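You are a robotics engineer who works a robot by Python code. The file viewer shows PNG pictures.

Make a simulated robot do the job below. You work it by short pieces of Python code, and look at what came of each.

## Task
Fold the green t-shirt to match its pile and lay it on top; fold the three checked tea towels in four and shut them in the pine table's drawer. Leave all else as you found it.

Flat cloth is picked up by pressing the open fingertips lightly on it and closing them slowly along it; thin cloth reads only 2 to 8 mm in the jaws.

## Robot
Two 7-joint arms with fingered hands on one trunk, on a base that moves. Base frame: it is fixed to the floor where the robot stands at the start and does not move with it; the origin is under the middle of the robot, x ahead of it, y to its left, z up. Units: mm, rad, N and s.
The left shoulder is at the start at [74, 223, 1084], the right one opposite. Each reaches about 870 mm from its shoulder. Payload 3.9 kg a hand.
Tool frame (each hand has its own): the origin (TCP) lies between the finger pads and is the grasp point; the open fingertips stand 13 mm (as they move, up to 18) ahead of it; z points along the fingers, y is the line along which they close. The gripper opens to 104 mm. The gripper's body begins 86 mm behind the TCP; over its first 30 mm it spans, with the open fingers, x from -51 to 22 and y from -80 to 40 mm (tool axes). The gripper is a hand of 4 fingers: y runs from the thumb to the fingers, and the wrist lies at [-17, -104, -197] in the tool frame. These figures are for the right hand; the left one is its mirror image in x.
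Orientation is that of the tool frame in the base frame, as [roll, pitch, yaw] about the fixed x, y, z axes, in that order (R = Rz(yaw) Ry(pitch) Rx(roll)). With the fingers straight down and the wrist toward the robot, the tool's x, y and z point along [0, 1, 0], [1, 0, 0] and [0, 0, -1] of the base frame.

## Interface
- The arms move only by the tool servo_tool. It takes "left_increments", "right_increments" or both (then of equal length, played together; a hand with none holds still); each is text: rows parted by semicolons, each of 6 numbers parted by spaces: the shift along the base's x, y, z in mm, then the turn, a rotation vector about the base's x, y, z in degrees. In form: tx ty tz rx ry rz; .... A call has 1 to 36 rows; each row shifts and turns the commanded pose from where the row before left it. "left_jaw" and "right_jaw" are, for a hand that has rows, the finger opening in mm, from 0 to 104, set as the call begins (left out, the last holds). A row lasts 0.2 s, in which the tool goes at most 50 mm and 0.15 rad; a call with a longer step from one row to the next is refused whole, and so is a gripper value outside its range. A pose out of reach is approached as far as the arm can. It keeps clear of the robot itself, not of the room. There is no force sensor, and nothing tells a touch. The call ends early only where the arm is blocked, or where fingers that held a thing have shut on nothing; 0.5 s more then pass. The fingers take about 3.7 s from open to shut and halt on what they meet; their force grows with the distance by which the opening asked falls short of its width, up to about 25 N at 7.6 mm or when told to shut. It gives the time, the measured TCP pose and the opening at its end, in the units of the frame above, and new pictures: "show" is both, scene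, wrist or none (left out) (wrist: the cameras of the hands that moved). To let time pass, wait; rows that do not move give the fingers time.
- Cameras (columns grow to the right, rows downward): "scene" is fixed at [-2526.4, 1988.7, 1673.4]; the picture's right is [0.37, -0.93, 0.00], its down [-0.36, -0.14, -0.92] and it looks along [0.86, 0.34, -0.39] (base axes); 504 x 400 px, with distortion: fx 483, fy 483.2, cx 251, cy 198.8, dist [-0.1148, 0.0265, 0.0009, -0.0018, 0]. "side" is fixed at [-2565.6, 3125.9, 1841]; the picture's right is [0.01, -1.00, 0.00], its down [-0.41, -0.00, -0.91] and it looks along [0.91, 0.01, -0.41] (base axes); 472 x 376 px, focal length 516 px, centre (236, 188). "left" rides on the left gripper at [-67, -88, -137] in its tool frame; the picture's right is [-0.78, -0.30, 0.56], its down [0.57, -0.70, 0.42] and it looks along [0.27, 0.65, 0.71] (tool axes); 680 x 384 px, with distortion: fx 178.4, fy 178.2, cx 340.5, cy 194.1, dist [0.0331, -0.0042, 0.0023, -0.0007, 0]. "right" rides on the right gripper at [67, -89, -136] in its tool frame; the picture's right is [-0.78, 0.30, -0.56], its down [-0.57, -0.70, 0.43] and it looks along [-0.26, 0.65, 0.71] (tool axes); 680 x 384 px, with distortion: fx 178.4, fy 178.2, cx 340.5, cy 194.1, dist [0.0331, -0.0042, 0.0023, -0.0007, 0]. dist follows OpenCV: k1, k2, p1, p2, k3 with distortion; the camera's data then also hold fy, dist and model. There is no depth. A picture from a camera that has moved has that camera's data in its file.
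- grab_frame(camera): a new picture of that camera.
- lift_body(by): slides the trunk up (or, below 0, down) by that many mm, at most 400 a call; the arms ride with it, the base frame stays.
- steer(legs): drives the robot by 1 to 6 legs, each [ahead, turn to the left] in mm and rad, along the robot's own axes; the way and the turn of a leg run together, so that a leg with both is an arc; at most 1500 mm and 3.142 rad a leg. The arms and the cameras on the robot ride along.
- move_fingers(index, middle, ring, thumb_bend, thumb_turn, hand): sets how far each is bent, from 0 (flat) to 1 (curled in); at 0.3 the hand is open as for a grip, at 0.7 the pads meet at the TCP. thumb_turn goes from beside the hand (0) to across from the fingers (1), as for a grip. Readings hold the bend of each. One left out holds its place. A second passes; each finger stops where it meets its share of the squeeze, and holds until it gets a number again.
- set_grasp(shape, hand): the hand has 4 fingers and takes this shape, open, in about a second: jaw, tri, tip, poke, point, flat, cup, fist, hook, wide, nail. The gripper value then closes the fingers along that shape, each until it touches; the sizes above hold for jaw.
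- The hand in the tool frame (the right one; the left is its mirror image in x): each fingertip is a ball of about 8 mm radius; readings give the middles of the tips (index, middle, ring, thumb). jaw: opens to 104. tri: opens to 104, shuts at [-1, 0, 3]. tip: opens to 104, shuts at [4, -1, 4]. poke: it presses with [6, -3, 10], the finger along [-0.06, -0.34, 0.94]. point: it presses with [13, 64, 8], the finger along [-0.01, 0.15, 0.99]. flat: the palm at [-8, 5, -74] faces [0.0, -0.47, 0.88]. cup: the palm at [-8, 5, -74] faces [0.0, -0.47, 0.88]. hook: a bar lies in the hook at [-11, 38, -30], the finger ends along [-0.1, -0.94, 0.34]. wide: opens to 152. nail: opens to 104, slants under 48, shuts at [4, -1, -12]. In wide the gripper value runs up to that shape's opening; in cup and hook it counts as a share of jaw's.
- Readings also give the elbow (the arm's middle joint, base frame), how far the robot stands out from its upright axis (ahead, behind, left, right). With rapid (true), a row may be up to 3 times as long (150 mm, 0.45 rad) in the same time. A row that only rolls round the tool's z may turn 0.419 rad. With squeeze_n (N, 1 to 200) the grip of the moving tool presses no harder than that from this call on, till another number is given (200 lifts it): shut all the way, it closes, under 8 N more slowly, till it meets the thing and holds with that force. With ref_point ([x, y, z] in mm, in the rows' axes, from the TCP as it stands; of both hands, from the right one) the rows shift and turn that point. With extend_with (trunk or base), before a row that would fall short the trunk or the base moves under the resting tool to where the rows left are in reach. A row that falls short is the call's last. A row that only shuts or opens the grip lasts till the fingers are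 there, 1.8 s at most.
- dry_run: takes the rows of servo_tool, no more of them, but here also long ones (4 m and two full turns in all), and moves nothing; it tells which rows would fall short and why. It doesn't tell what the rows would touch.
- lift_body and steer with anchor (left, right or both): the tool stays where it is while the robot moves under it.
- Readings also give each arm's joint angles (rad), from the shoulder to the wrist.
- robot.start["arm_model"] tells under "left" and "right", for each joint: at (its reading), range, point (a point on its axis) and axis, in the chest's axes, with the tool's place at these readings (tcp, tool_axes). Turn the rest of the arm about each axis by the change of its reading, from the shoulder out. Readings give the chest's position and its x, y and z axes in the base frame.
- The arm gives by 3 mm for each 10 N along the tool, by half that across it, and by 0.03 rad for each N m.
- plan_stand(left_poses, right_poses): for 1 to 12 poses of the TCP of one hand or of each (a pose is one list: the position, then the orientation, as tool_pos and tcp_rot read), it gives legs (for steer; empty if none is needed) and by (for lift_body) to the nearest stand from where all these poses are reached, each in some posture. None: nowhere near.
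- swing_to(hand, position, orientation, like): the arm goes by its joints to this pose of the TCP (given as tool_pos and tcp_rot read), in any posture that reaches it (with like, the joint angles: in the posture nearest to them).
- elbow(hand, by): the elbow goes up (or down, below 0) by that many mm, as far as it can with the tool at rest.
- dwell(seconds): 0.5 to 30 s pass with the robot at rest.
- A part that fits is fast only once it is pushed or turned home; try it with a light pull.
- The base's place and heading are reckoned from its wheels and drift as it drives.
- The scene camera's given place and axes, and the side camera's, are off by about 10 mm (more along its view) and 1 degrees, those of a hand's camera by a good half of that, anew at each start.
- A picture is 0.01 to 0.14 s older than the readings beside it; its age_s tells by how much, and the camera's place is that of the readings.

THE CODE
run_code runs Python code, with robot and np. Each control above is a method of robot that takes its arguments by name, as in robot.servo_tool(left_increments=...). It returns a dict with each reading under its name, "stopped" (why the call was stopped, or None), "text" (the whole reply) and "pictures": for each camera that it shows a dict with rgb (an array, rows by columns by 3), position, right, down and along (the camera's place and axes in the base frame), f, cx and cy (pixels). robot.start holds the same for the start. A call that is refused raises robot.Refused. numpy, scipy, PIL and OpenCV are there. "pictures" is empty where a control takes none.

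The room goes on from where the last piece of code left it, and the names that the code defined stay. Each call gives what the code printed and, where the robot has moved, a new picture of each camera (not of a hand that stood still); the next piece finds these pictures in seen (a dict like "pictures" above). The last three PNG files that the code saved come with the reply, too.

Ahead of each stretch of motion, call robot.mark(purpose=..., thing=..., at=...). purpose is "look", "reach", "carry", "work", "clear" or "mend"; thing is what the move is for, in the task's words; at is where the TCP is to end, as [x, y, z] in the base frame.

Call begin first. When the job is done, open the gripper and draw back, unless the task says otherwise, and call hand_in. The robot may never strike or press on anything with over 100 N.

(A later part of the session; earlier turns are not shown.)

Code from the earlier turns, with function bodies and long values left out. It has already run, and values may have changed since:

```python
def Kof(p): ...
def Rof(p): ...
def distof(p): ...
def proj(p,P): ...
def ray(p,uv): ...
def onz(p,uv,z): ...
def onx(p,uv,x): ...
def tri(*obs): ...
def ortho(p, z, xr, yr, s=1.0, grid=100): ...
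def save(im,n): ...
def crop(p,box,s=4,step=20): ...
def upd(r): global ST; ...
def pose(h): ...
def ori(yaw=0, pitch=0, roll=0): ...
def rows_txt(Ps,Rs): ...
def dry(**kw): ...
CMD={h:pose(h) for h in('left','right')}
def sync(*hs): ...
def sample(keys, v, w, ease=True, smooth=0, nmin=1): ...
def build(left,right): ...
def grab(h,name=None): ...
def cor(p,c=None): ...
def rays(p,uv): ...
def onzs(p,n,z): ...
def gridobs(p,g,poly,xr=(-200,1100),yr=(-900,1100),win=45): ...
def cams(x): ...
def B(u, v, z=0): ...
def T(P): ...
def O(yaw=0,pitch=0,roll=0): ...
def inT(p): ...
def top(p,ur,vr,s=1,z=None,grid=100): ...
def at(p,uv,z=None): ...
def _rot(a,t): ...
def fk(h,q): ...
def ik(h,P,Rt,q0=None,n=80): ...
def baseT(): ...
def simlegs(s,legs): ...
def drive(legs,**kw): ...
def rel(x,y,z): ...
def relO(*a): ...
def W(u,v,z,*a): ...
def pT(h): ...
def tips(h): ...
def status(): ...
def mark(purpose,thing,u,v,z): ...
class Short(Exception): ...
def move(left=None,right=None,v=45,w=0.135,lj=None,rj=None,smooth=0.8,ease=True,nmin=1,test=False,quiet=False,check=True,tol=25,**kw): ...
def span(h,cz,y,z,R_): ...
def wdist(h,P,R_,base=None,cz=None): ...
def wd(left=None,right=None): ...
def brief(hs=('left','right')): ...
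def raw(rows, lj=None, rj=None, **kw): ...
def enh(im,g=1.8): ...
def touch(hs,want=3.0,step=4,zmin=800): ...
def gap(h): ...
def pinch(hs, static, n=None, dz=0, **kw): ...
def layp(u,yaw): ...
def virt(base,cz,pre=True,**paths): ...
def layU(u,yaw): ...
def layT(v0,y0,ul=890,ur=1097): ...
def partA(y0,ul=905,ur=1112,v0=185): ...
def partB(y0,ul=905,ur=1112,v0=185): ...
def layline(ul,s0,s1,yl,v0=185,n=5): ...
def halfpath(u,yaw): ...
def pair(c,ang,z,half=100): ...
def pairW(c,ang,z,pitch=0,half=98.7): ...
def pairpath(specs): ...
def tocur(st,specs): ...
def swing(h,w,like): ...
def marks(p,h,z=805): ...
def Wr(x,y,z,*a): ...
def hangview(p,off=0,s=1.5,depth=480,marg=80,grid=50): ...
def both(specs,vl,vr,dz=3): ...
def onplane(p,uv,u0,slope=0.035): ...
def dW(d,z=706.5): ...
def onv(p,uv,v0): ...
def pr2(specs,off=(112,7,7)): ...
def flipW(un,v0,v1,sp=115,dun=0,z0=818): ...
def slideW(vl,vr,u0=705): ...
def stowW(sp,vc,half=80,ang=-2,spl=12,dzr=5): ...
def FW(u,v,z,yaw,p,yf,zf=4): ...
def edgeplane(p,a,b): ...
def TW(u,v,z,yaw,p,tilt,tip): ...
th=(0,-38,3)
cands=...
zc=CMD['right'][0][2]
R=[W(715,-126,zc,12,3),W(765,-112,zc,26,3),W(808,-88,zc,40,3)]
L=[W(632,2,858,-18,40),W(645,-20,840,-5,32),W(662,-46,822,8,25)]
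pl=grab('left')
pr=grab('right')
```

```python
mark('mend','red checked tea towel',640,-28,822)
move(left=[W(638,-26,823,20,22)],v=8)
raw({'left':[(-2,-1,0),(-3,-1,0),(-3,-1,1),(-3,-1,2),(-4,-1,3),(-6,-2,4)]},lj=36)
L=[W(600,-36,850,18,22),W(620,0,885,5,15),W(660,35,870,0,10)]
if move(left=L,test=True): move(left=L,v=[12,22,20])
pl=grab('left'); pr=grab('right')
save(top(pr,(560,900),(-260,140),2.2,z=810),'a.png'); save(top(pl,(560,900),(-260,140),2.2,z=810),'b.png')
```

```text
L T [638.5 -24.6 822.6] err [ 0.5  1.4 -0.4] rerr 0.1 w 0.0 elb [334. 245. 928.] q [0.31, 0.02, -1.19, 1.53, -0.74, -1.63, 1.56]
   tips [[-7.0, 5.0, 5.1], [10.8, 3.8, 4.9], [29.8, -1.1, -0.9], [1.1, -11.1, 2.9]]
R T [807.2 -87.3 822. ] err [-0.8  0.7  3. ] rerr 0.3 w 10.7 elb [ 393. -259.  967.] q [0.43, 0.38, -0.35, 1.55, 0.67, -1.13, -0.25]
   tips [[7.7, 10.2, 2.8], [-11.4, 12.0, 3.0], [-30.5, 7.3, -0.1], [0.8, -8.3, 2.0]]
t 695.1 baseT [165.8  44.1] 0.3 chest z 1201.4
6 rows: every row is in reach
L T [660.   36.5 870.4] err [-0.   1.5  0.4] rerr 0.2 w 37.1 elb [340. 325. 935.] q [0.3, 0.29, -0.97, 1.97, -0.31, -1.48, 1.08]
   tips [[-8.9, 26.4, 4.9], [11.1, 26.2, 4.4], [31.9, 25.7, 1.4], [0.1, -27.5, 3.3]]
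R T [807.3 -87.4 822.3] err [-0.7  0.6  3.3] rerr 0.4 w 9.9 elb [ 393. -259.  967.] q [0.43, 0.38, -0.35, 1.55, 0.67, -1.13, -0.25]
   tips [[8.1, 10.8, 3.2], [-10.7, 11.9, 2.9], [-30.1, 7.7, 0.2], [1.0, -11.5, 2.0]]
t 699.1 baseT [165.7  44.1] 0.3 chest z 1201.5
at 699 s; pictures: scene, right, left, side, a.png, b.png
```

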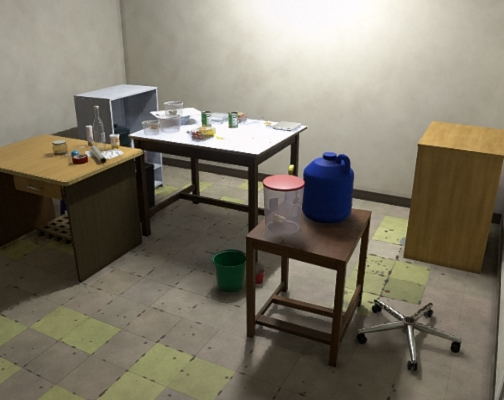

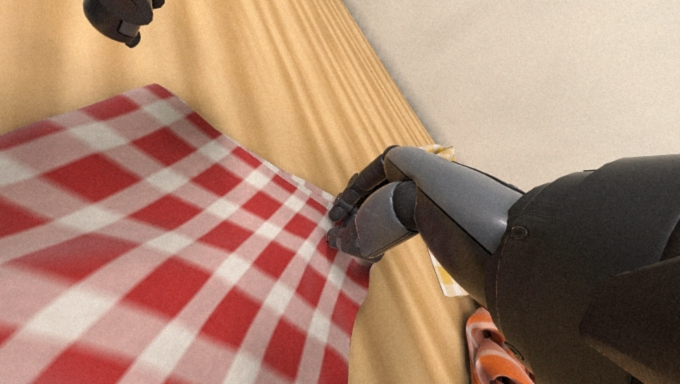

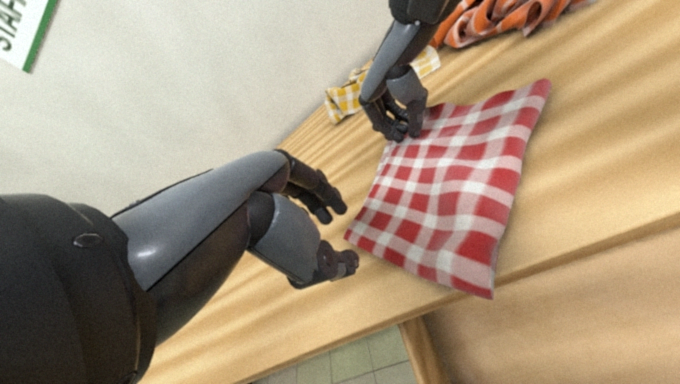

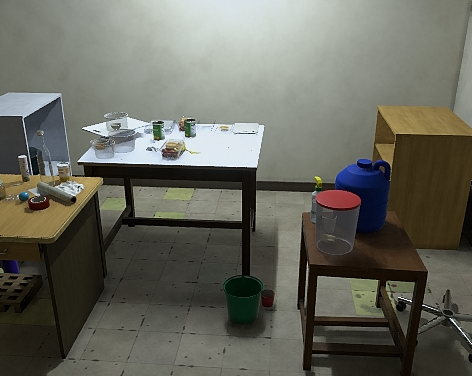

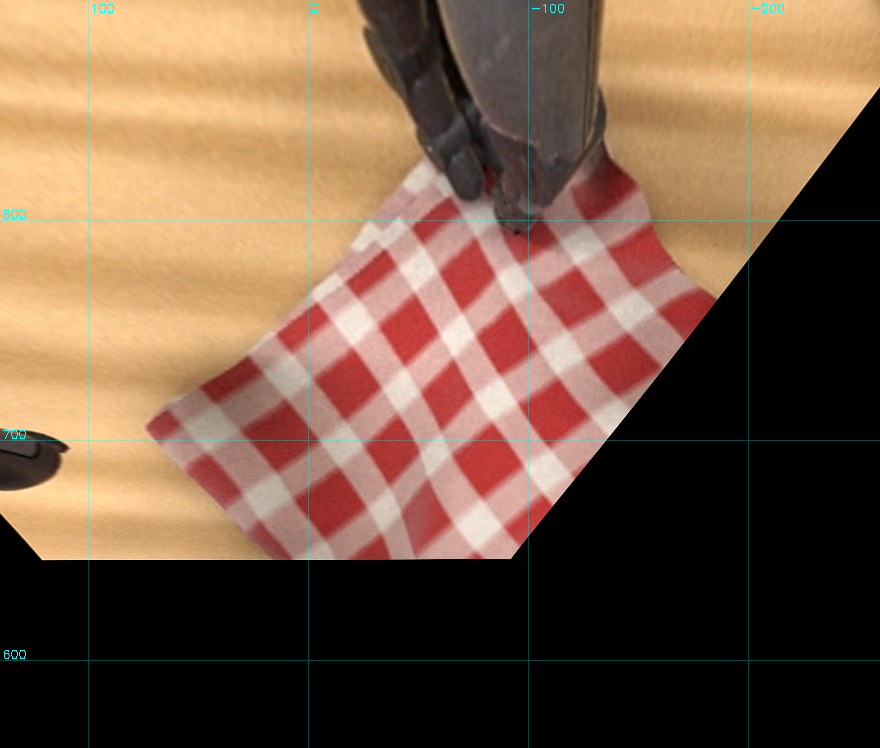

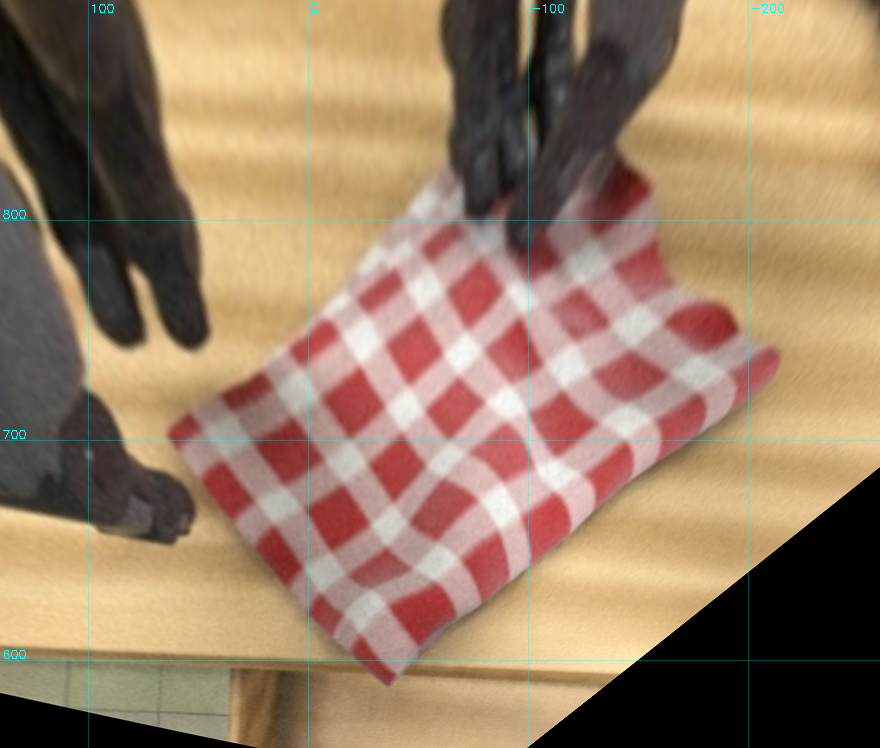

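```python
mark('mend','red checked tea towel',690,40,820)
L=[FW(700,30,850,-50,2,24),FW(702,17,826,-74,-3,24)]
move(left=L,v=18,lj=32)
r=touch(['left'],want=2.5)
zl=CMD['left'][0][2]; zr=CMD['right'][0][2]
Lp=[];Rp=[]
for s in (0.25,0.5,0.75,1.0):
    ang=np.radians(-49+49*s); n=np.array([np.cos(ang),np.sin(ang)]); t=np.array([np.sin(ang),-np.cos(ang)])
    piv=np.array([807,-88])+s*np.array([10,51])
    Q2=piv-182*n-21.7*t; P=Q2+34*n+31*t
    w=FW(P[0],P[1],0,-74+49*s,-3,24); w[0][2]=zl; Lp.append(w); Rp.append(W(piv[0],piv[1],zr,40+49*s,3))
    print(np.round(Q2),np.round(P))
mark('mend','red checked tea towel',648,-36,zl)
if move(left=Lp,right=Rp,test=True):
    move(left=Lp,right=Rp,v=12)
brief()
pl=grab('left'); pr=grab('right')
save(top(pr,(560,900),(-260,140),2.2,z=810),'a.png'); save(top(pl,(560,900),(-260,140),2.2,z=810),'b.png')
```

```text
L T [695.   41.3 831.3] err [-0.5  1.5  0. ] rerr 0.3 w 30.4 elb [ 443.  391. 1030.] q [0.7, 0.6, -0.92, 1.76, 1.07, -1.09, -0.27]
   tips [[-8.9, 23.4, 4.2], [11.0, 24.3, 3.9], [32.5, 24.7, 0.8], [0.4, -25.2, 2.9]]
R T [807.4 -87.4 822.3] err [-0.6  0.6  3.3] rerr 0.4 w 9.9 elb [ 393. -259.  968.] q [0.43, 0.38, -0.35, 1.55, 0.67, -1.13, -0.25]
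   tips [[8.1, 10.8, 3.2], [-10.7, 11.9, 2.9], [-30.1, 7.7, 0.2], [1.0, -11.5, 2.0]]
t 701.8 baseT [165.7  44.1] 0.3 chest z 1201.9
L cmd z 815.3 err [-0.3  0.8  2.1] rot [-0.  -0.3  0. ] w 30.7 tips [[-8.9, 23.4, 4.2], [11.1, 22.8, 3.1], [32.5, 24.7, 0.8], [0.4, -25.2, 2.9]] [0.58, 0.58, 0.58, 0.59, 1.0]
[677.  51.] [685.   6.]
[655.  33.] [673. -10.]
[641.  10.] [668. -27.]
[635. -15.] [669. -46.]
8 rows: every row is in reach
L T [646.4 -35.5 816.4] err [-1.1  0.8  1.1] rerr 0.3 w 31.9 elb [389. 313. 956.] q [0.48, 0.27, -1.04, 1.8, 0.13, -1.33, 0.8]
   tips [[-8.9, 23.4, 4.2], [10.3, 24.1, 5.0], [32.5, 24.7, 0.8], [0.4, -25.2, 2.9]]
R T [816.2 -38.4 823.5] err [-0.8 -1.4  4.5] rerr 0.3 w 9.9 elb [ 487. -222. 1044.] q [0.84, 0.34, -0.43, 1.0, 1.28, -1.39, -1.2]
   tips [[8.1, 10.8, 3.2], [-10.7, 11.9, 2.9], [-30.1, 7.7, 0.2], [0.0, -13.0, 3.5]]
t 706.4 baseT [165.7  44.1] 0.3 chest z 1201.9
L cmd z 815.3 err [-1.1  0.8  1.1] rot [-0.2 -0.1 -0.1] w 31.9 tips [[-8.9, 23.4, 4.2], [10.3, 24.1, 5.0], [32.5, 24.7, 0.8], [0.4, -25.2, 2.9]] [0.57, 0.57, 0.58, 0.58, 1.0]
R cmd z 819.0 err [-0.8 -1.4  4.5] rot [-0.2 -0.2  0.1] w 9.9 tips [[8.1, 10.8, 3.2], [-10.7, 11.9, 2.9], [-30.1, 7.7, 0.2], [0.0, -13.0, 3.5]] [0.68, 0.68, 0.7, 0.66, 1.0]
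at 706 s; pictures: scene, right, left, side, a.png, b.png
```

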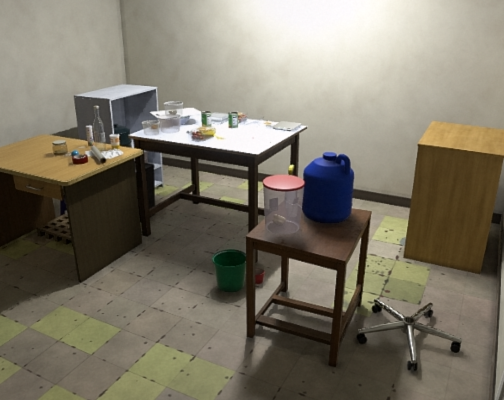

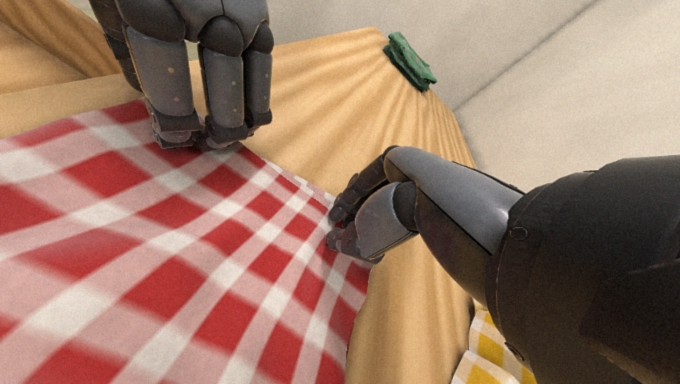

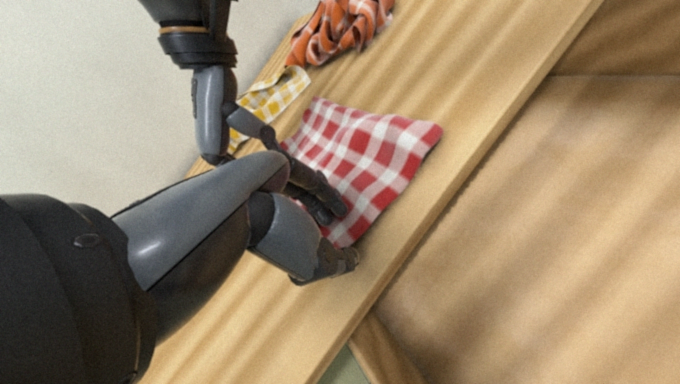

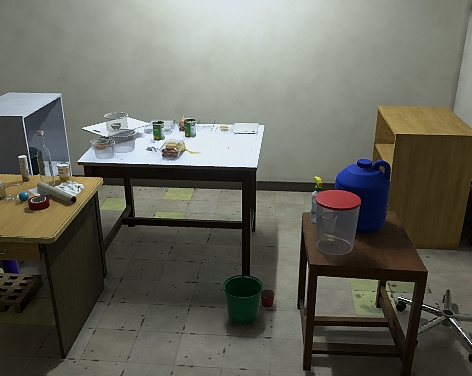

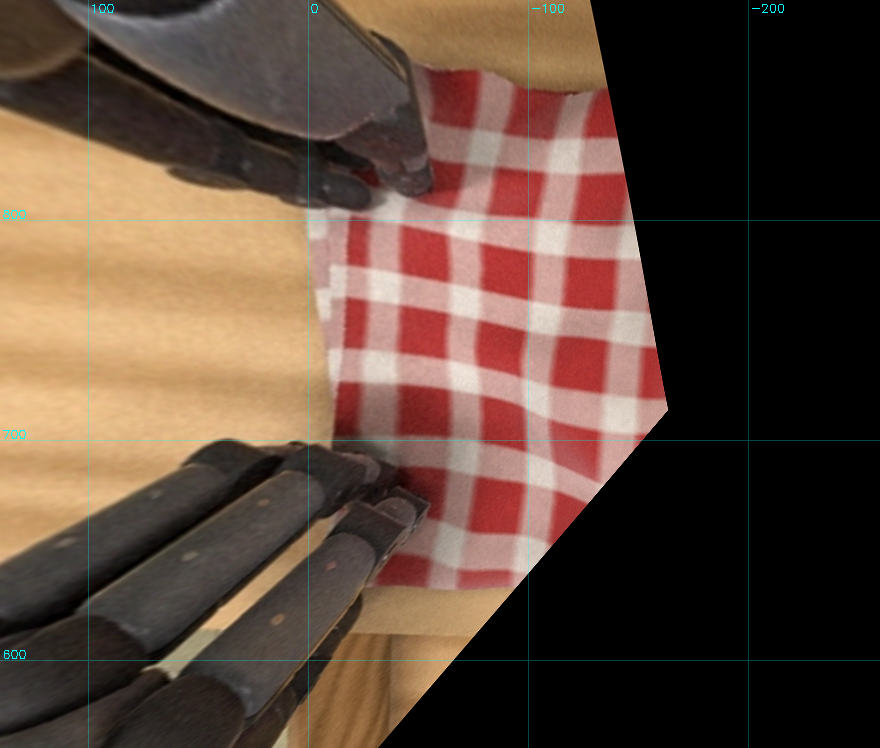

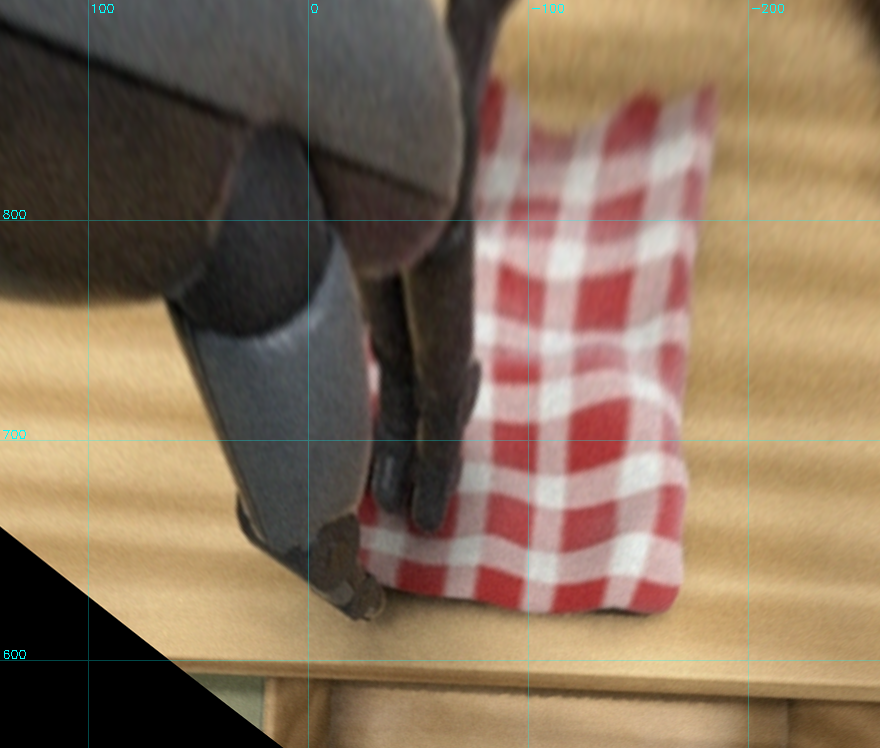

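```python
def slide2(sp,half=51,spl=25,ang=-2,dzr=4):
    L=[];R=[]
    for u,vc,z,p in sp:
        l,r=stowW([(u,z,p)],vc,half,ang,spl,dzr); L+=l; R+=r
    return L,R
Ls,Rs=slide2([(658,-92,832,4),(600,-85,836,2),(545,-78,815,-4),(490,-72,762,-8),(445,-68,715,-10),(412,-66,690,-12)])
R0=[W(815,-42,850,85,3),W(760,-110,885,60,3),W(680,-150,870,35,4),FW(662,-139,832,23,5,24)]
L0=[FW(669,-46,818,-25,-3,24),FW(668,-46,820,-25,0,24),FW(667,-46,822,-26,3,24),FW(665,-47,824,-27,5,24)]
if move(left=L0+Ls,right=R0+Rs,test=True):
    mark('reach','red checked tea towel',640,-148,820)
    move(left=L0,right=R0,v=[14,28,28,18],rj=32)
pl=grab('left'); pr=grab('right')
save(crop(marks(pl,'left'),(290,150,470,330),5),'a.png'); save(crop(marks(pr,'right'),(210,150,390,330),5),'b.png')
```

```text
18 rows: every row is in reach
L T [643.4 -35.3 824.8] err [ 0.   0.7 -1.1] rerr 0.2 w 31.9 elb [375. 332. 952.] q [0.43, 0.34, -1.08, 1.88, 0.01, -1.22, 0.84]
   tips [[-8.9, 23.4, 4.2], [10.3, 24.1, 5.0], [32.5, 24.7, 0.8], [0.4, -25.2, 2.9]]
R T [ 639.1 -149.   833.2] err [-0.6 -0.5 -0.7] rerr 0.3 w 30.7 elb [ 206. -294.  938.] q [-0.2, 0.45, -0.28, 2.24, 0.35, -1.16, 0.06]
   tips [[8.9, 24.5, 3.9], [-11.5, 24.0, 3.7], [-31.4, 23.4, 0.1], [0.0, -25.3, 3.7]]
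t 709.6 baseT [165.8  44.1] 0.3 chest z 1201.4
at 710 s; pictures: scene, right, left, side, a.png, b.png
```

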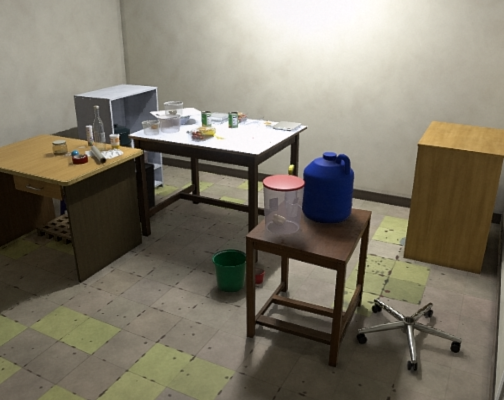

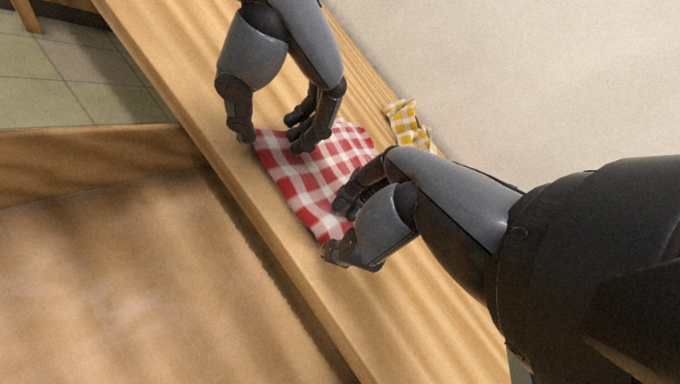

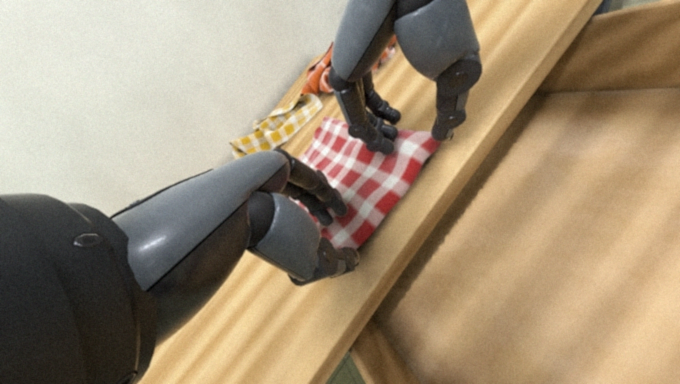

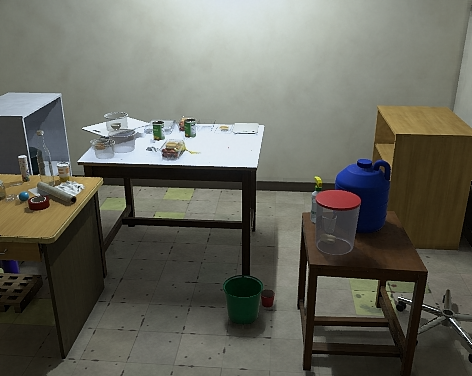

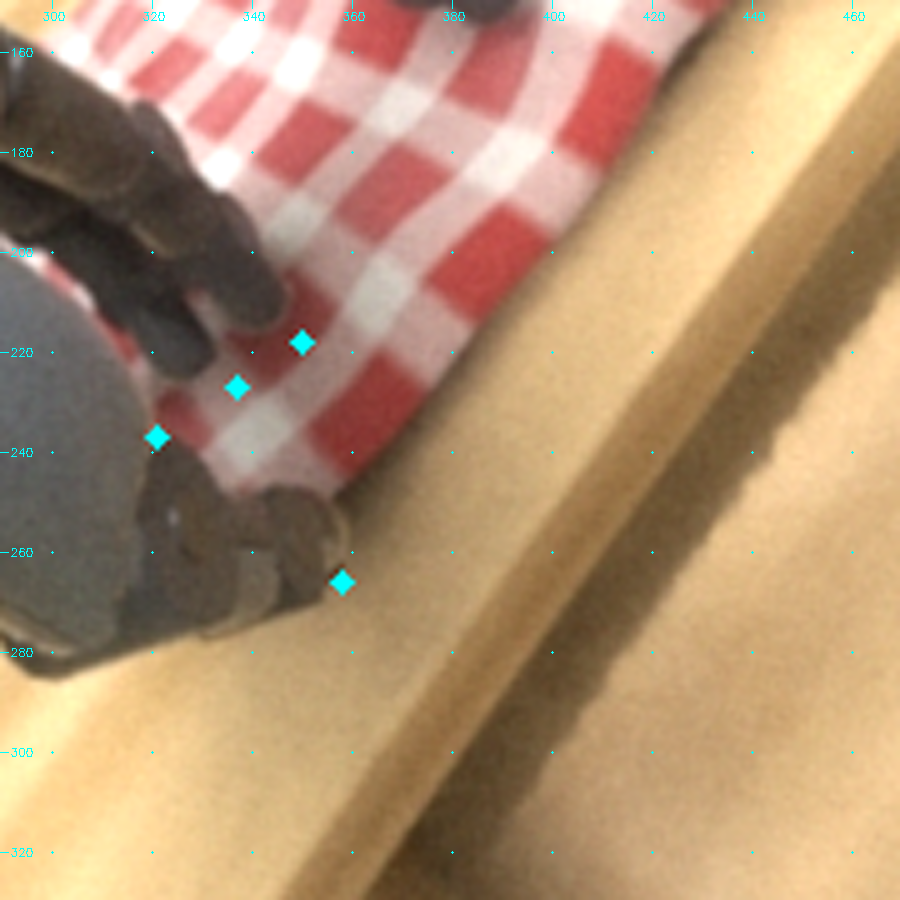

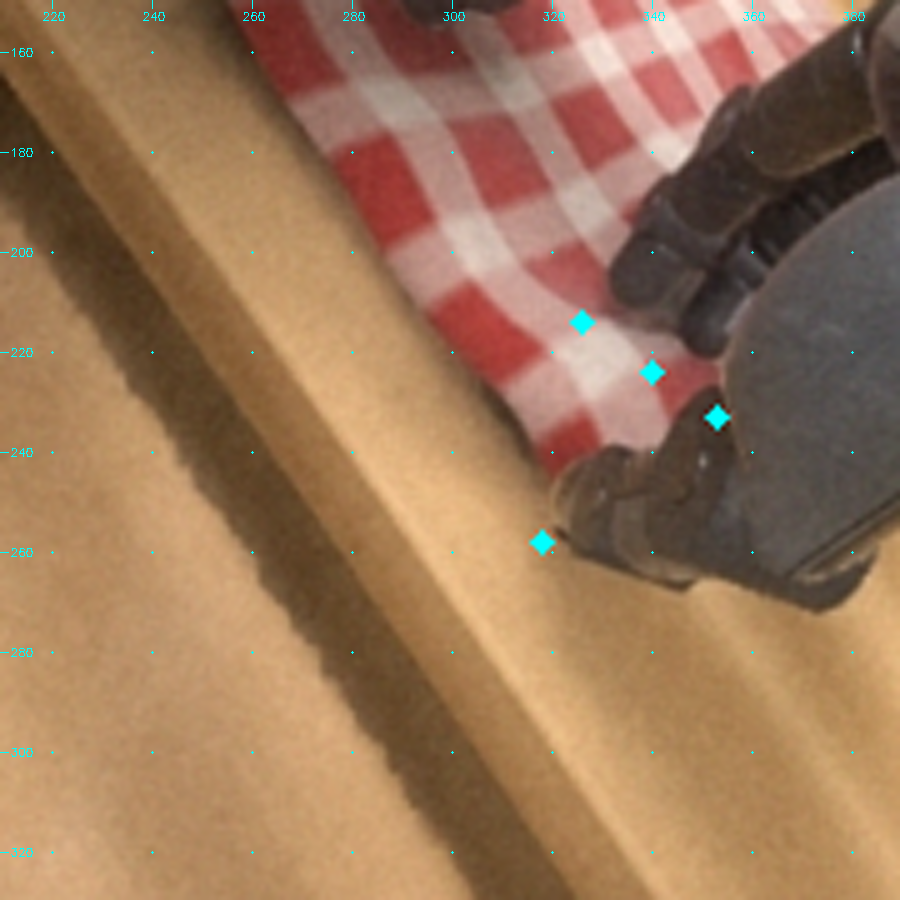

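```python
r=touch(['left','right'],want=4)
r=pinch(['left','right'],static='fingers')
print(gap('left'),gap('right'),pT('left'),pT('right'))
mark('carry','red checked tea towel',645,-42,850)
raw({'left':[(0,0,8),(-3,0,12),(-6,0,14)],'right':[(0,0,8),(-3,0,12),(-6,0,14)]})
brief(); print(gap('left'),gap('right'),pT('left'),pT('right'))
pl=grab('left'); pr=grab('right')
save(crop(pl,(290,90,530,330),3.6),'a.png'); save(crop(pr,(170,90,410,330),3.6),'b.png')
```

```text
L cmd z 809.9 err [-0.6  1.1  4.6] rot [ 0.1  0.2 -0. ] w 32.5 tips [[-8.9, 23.4, 4.2], [10.3, 24.1, 5.0], [32.5, 24.7, 0.8], [0.1, -24.0, 3.2]] [0.57, 0.57, 0.58, 0.58, 1.0]
R cmd z 815.4 err [-2.  -0.5  4.1] rot [-0.1  0.3  0.1] w 32.5 tips [[8.9, 24.5, 3.9], [-11.5, 24.0, 3.7], [-31.4, 23.4, 0.1], [0.1, -24.2, 2.6]] [0.57, 0.57, 0.58, 0.57, 1.0]
L cmd z 809.9 err [-1.5  0.5  5. ] rot [-0.  -0.2 -0.1] w 0.0 tips [[-6.7, 2.0, 3.6], [11.1, 4.8, 4.3], [29.3, 0.1, 1.2], [-0.2, -12.2, 3.1]] [0.71, 0.71, 0.72, 0.68, 1.0]
R cmd z 815.4 err [-2.3  0.2  5.2] rot [-0.1 -0.1  0.2] w 0.0 tips [[6.4, 2.4, 3.9], [-11.2, 3.8, 6.2], [-29.1, 1.2, 0.7], [0.0, -13.7, 3.9]] [0.7, 0.71, 0.71, 0.7, 1.0]
gap {'left': (14.2, 17.0), 'right': (16.1, 17.5)}
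(14.2, 17.0) (16.1, 17.5) [656.8 -43.1 814.9] [ 652.8 -141.8  820.6]
L cmd z 843.9 err [-0.   0.4 -0.6] rot [-0. -0. -0.] w 0.0 tips [[-6.8, -2.6, 1.9], [11.1, 4.8, 4.3], [29.3, 0.1, 1.2], [2.2, -5.7, 2.4]] [0.72, 0.7, 0.72, 0.7, 1.0]
R cmd z 849.4 err [-1.1 -0.  -0.8] rot [-0.1  0.2  0.2] w 0.0 tips [[6.9, 2.7, 3.7], [-11.0, 3.2, 4.4], [-29.1, 1.2, 0.7], [-0.1, -12.2, 3.9]] [0.7, 0.71, 0.72, 0.7, 1.0]
(3.1, 10.5) (14.9, 15.4) [649.3 -43.1 843.3] [ 645.  -142.   848.6]
at 716 s; pictures: scene, right, left, side, a.png, b.png
```

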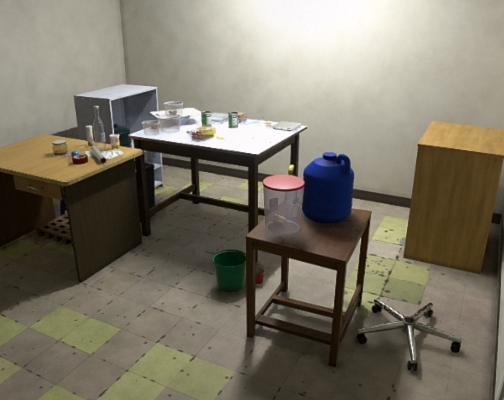

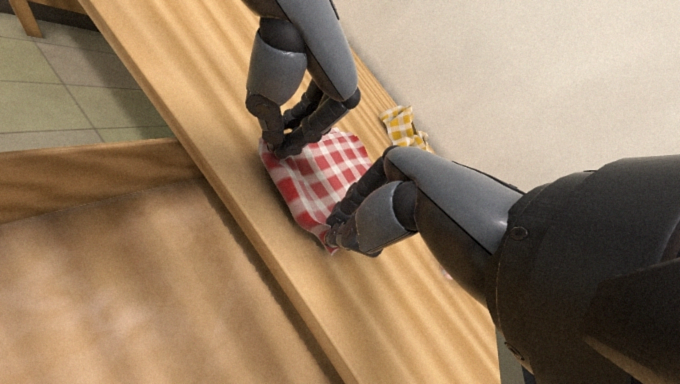

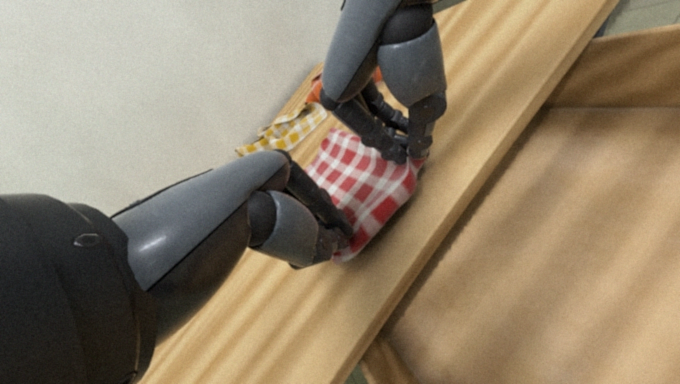

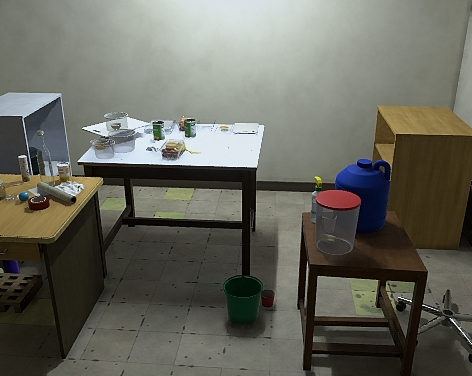

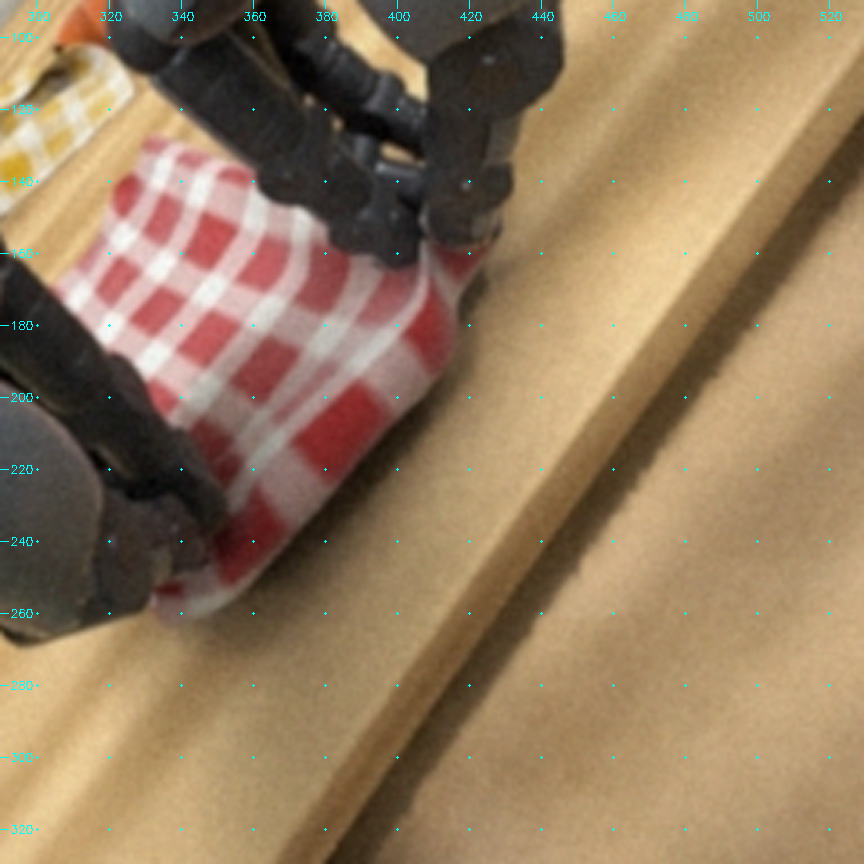

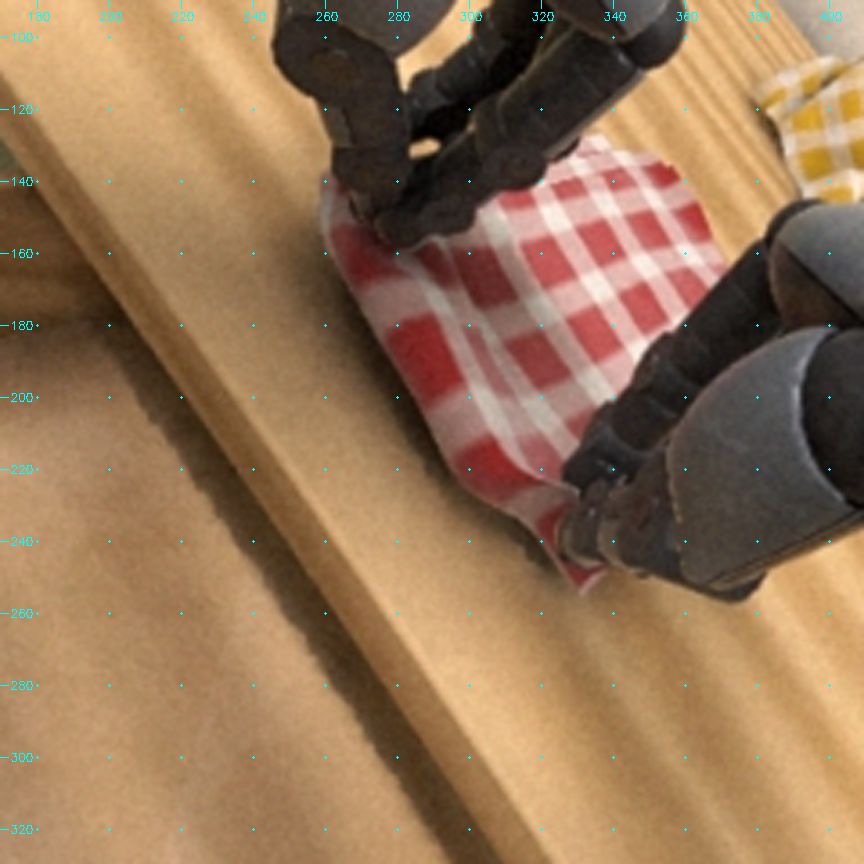

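```python
for nm,a,b in [('s0',(345,258),(261,148)),('s1',(372,233),(274,173)),('s2',(404,197),(293,208)),('w1',(362,215),(288,173)),('w2',(397,185),(307,205)),('corner R',(427,155),(332,254))]:
    print(nm,tri((inT(pl),a),(inT(pr),b)))
print(tips('left'))
save(enh(crop(pl,(310,200,390,280),10),1.4),'a.png'); save(enh(crop(pr,(240,115,320,195),10),1.4),'b.png')
```

```text
s0 (array([639.7, -29.9, 831. ]), array([1.7, 1.7]))
s1 (array([627.8, -62.8, 836.8]), array([2.5, 2.5]))
s2 (array([ 617.9, -101.7,  841.7]), array([1.8, 1.8]))
w1 (array([639.1, -70.3, 843.5]), array([0.3, 0.3]))
w2 (array([ 625.9, -107.1,  848.6]), array([2.3, 2.3]))
corner R (array([ 638.6, -160.3,  816.7]), array([1.5, 1.5]))
[[644.  -48.1 841.2]
 [658.9 -35.6 839.4]
 [662.8 -17.1 842.1]
 [645.4 -38.7 840.4]]
at 716 s; pictures: a.png, b.png
```

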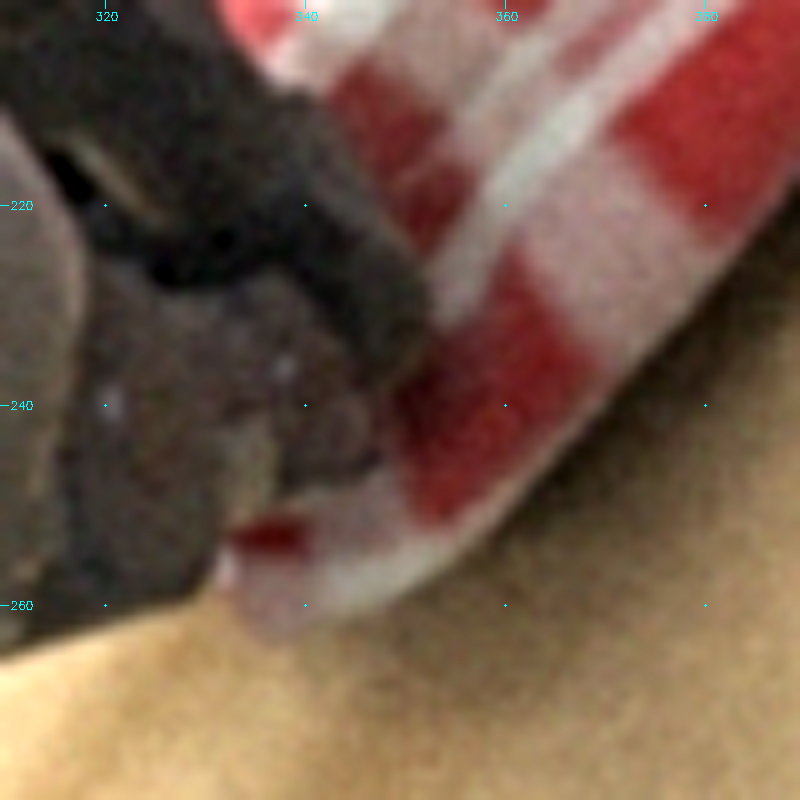

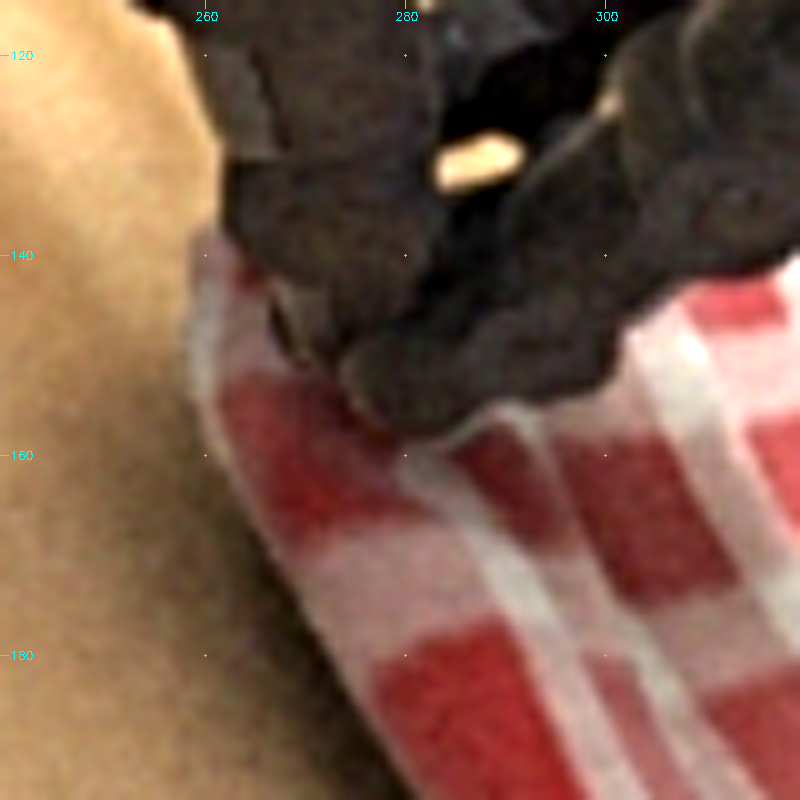

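```python
mark('mend','red checked tea towel',655,-48,832)
thl=(0,-37,3)
L=[TW(622,-28,846,-25,20,0,(0,-22,3)),TW(604,-24,832,-25,34,0,thl),TW(612,-28,815,-25,38,0,thl),TW(648,-44,815,-25,38,0,thl)]
r0=CMD['right']; R=[(r0[0]+np.array([0,0,dz]),r0[1]) for dz in (4,10,14,14)]
if move(left=L,right=R,test=True):
    move(left=L[:2],right=R[:2],v=5,lj=56,nmin=9)
    move(left=L[2:],right=R[2:],v=9)
    brief(); print(tips('left'))
pl=grab('left'); pr=grab('right')
save(enh(crop(pl,(290,130,490,330),4.4),1.2),'a.png'); save(enh(crop(pr,(190,90,410,310),4),1.2),'b.png')
```

```text
7 rows: every row is in reach
L T [630.1 -35.7 854.4] err [-0.2  0.5 -0.8] rerr 0.3 w 56.0 elb [298. 364. 933.] q [0.17, 0.43, -1.13, 1.9, -0.77, -0.82, 1.23]
   tips [[-9.6, 35.1, 4.4], [11.7, 36.2, 4.1], [33.0, 36.6, -0.1], [0.0, -37.0, 2.5]]
R T [ 644.8 -142.4  858.8] err [-1.3 -0.5 -0.6] rerr 0.3 w 0.0 elb [ 220. -292.  935.] q [-0.15, 0.44, -0.27, 2.28, 0.35, -1.24, 0.08]
   tips [[6.9, 2.7, 3.7], [-11.0, 3.2, 4.4], [-29.1, 1.2, 0.7], [-0.1, -12.2, 3.9]]
t 718.4 baseT [165.8  44.1] 0.3 chest z 1201.1
L T [673.  -54.6 839.2] err [ 0.3  0.9 -0.9] rerr 0.1 w 56.0 elb [314. 339. 930.] q [0.22, 0.34, -1.08, 1.68, -0.91, -0.67, 1.38]
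   tips [[-9.6, 35.1, 4.4], [11.7, 36.2, 4.1], [33.0, 36.6, -0.1], [0.0, -37.0, 2.5]]
R T [ 645.  -142.2  862. ] err [-1.1 -0.2 -1.4] rerr 0.3 w 0.0 elb [ 223. -292.  936.] q [-0.15, 0.44, -0.27, 2.28, 0.36, -1.25, 0.09]
   tips [[6.9, 2.7, 3.7], [-11.0, 3.2, 4.4], [-29.1, 1.2, 0.7], [-0.1, -12.2, 3.9]]
t 720.3 baseT [165.8  44.1] 0.3 chest z 1201.1
L cmd z 840.1 err [ 0.3  0.9 -0.9] rot [-0.   0.1  0. ] w 56.0 tips [[-9.6, 35.1, 4.4], [11.7, 36.2, 4.1], [33.0, 36.6, -0.1], [0.0, -37.0, 2.5]] [0.49, 0.48, 0.49, 0.48, 1.0]
R cmd z 863.4 err [-1.1 -0.2 -1.4] rot [-0.1  0.2  0.2] w 0.0 tips [[6.9, 2.7, 3.7], [-11.0, 3.2, 4.4], [-29.1, 1.2, 0.7], [-0.1, -12.2, 3.9]] [0.7, 0.71, 0.72, 0.7, 1.0]
[[696.5 -76.1 857.3]
 [706.1 -57.1 858.2]
 [713.1 -36.8 861.8]
 [648.  -43.  814.5]]
at 720 s; pictures: scene, right, left, side, a.png, b.png
```

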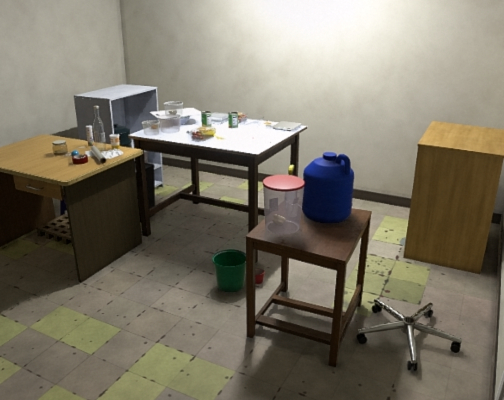

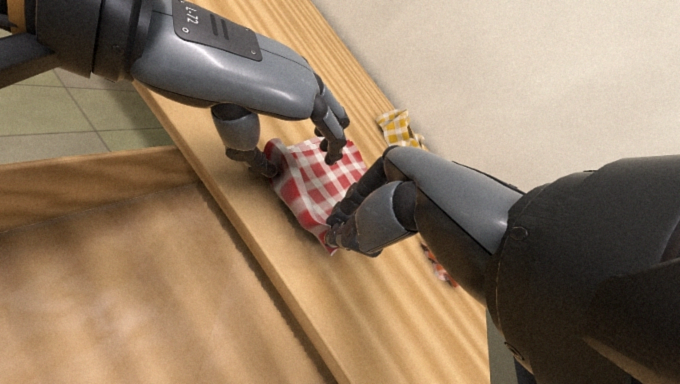

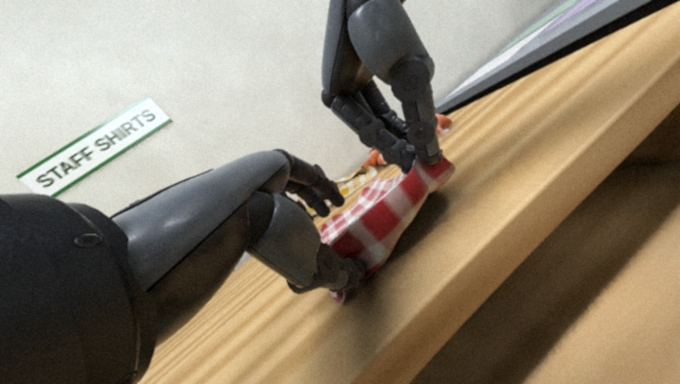

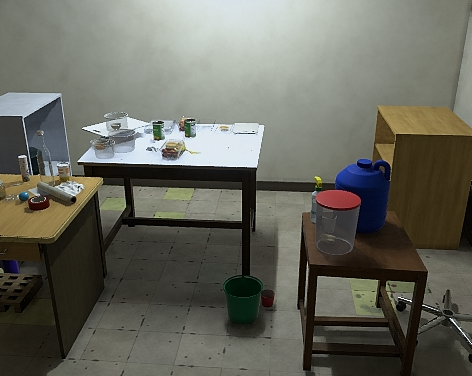

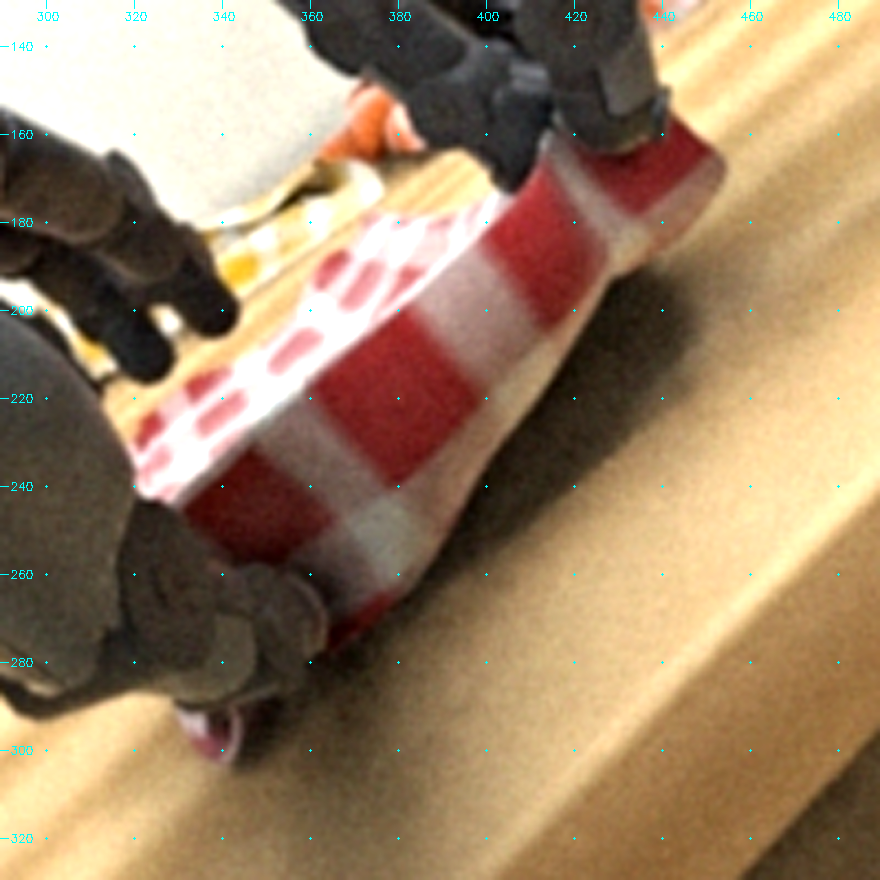

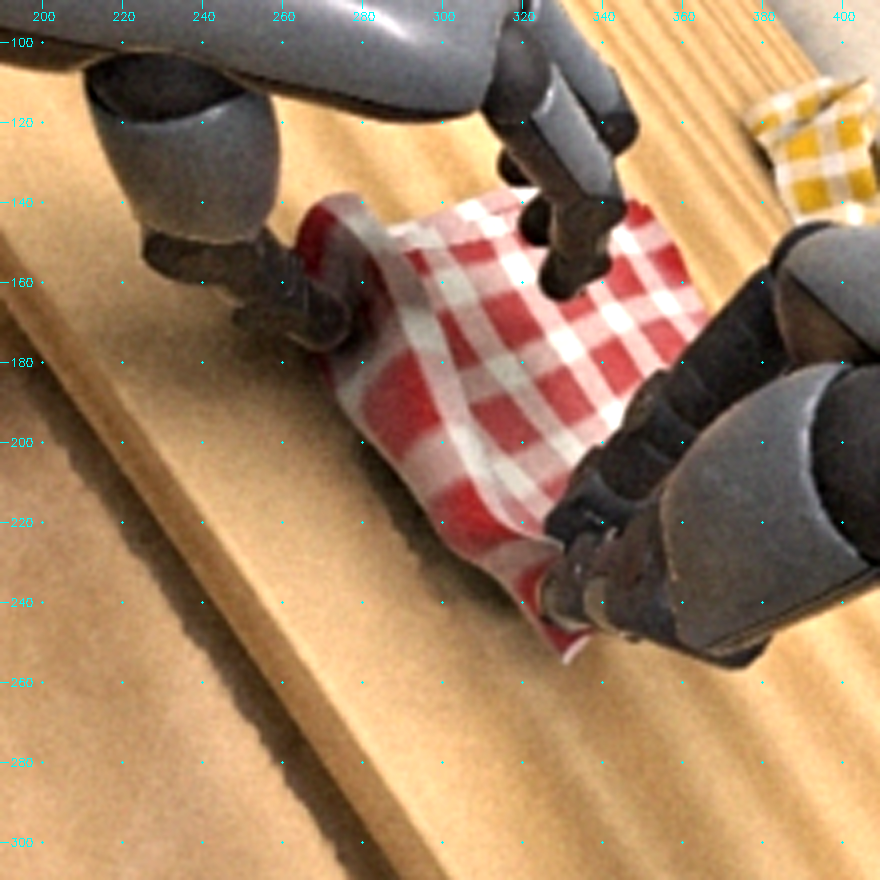

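```python
n=10
raw({'left':[(-17/n,8/n,-12/n)]*n},lj=0)
print(gap('left'),pT('left'))
move(left=[W(652,-43,848,-26,22)],right=[W(645,-142,853,23,10)],v=8)
brief(); print(gap('left'),gap('right'))
pl=grab('left'); pr=grab('right')
save(enh(crop(pl,(290,110,510,330),4),1.1),'a.png'); save(enh(crop(pr,(190,90,410,310),4),1.1),'b.png')
```

```text
(19.9, 15.9) [655.8 -46.4 828.1]
L T [651.1 -43.2 847.1] err [-0.9 -0.2 -0.9] rerr 0.3 w 0.0 elb [345. 350. 943.] q [0.33, 0.39, -1.12, 1.9, -0.36, -0.98, 1.02]
   tips [[-6.7, 5.8, 4.2], [10.9, 5.8, 6.1], [30.0, 0.7, 1.6], [1.8, -8.3, 4.4]]
R T [ 643.2 -140.7  852.9] err [-1.8  1.3 -0.1] rerr 0.3 w 0.0 elb [ 196. -288.  936.] q [-0.23, 0.42, -0.27, 2.29, 0.33, -1.1, 0.05]
   tips [[6.9, 2.7, 3.7], [-11.0, 3.2, 4.4], [-29.1, 1.2, 0.7], [-0.1, -12.2, 3.9]]
t 724.2 baseT [165.8  44.1] 0.3 chest z 1200.9
L cmd z 848.0 err [-0.9 -0.2 -0.9] rot [-0.1  0.2 -0.2] w 0.0 tips [[-6.7, 5.8, 4.2], [10.9, 5.8, 6.1], [30.0, 0.7, 1.6], [1.8, -8.3, 4.4]] [0.7, 0.7, 0.71, 0.7, 1.0]
R cmd z 853.0 err [-1.8  1.3 -0.1] rot [0.  0.3 0.1] w 0.0 tips [[6.9, 2.7, 3.7], [-11.0, 3.2, 4.4], [-29.1, 1.2, 0.7], [-0.1, -12.2, 3.9]] [0.7, 0.71, 0.72, 0.7, 1.0]
(14.1, 14.1) (14.9, 15.4)
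at 724 s; pictures: scene, right, left, side, a.png, b.png
```

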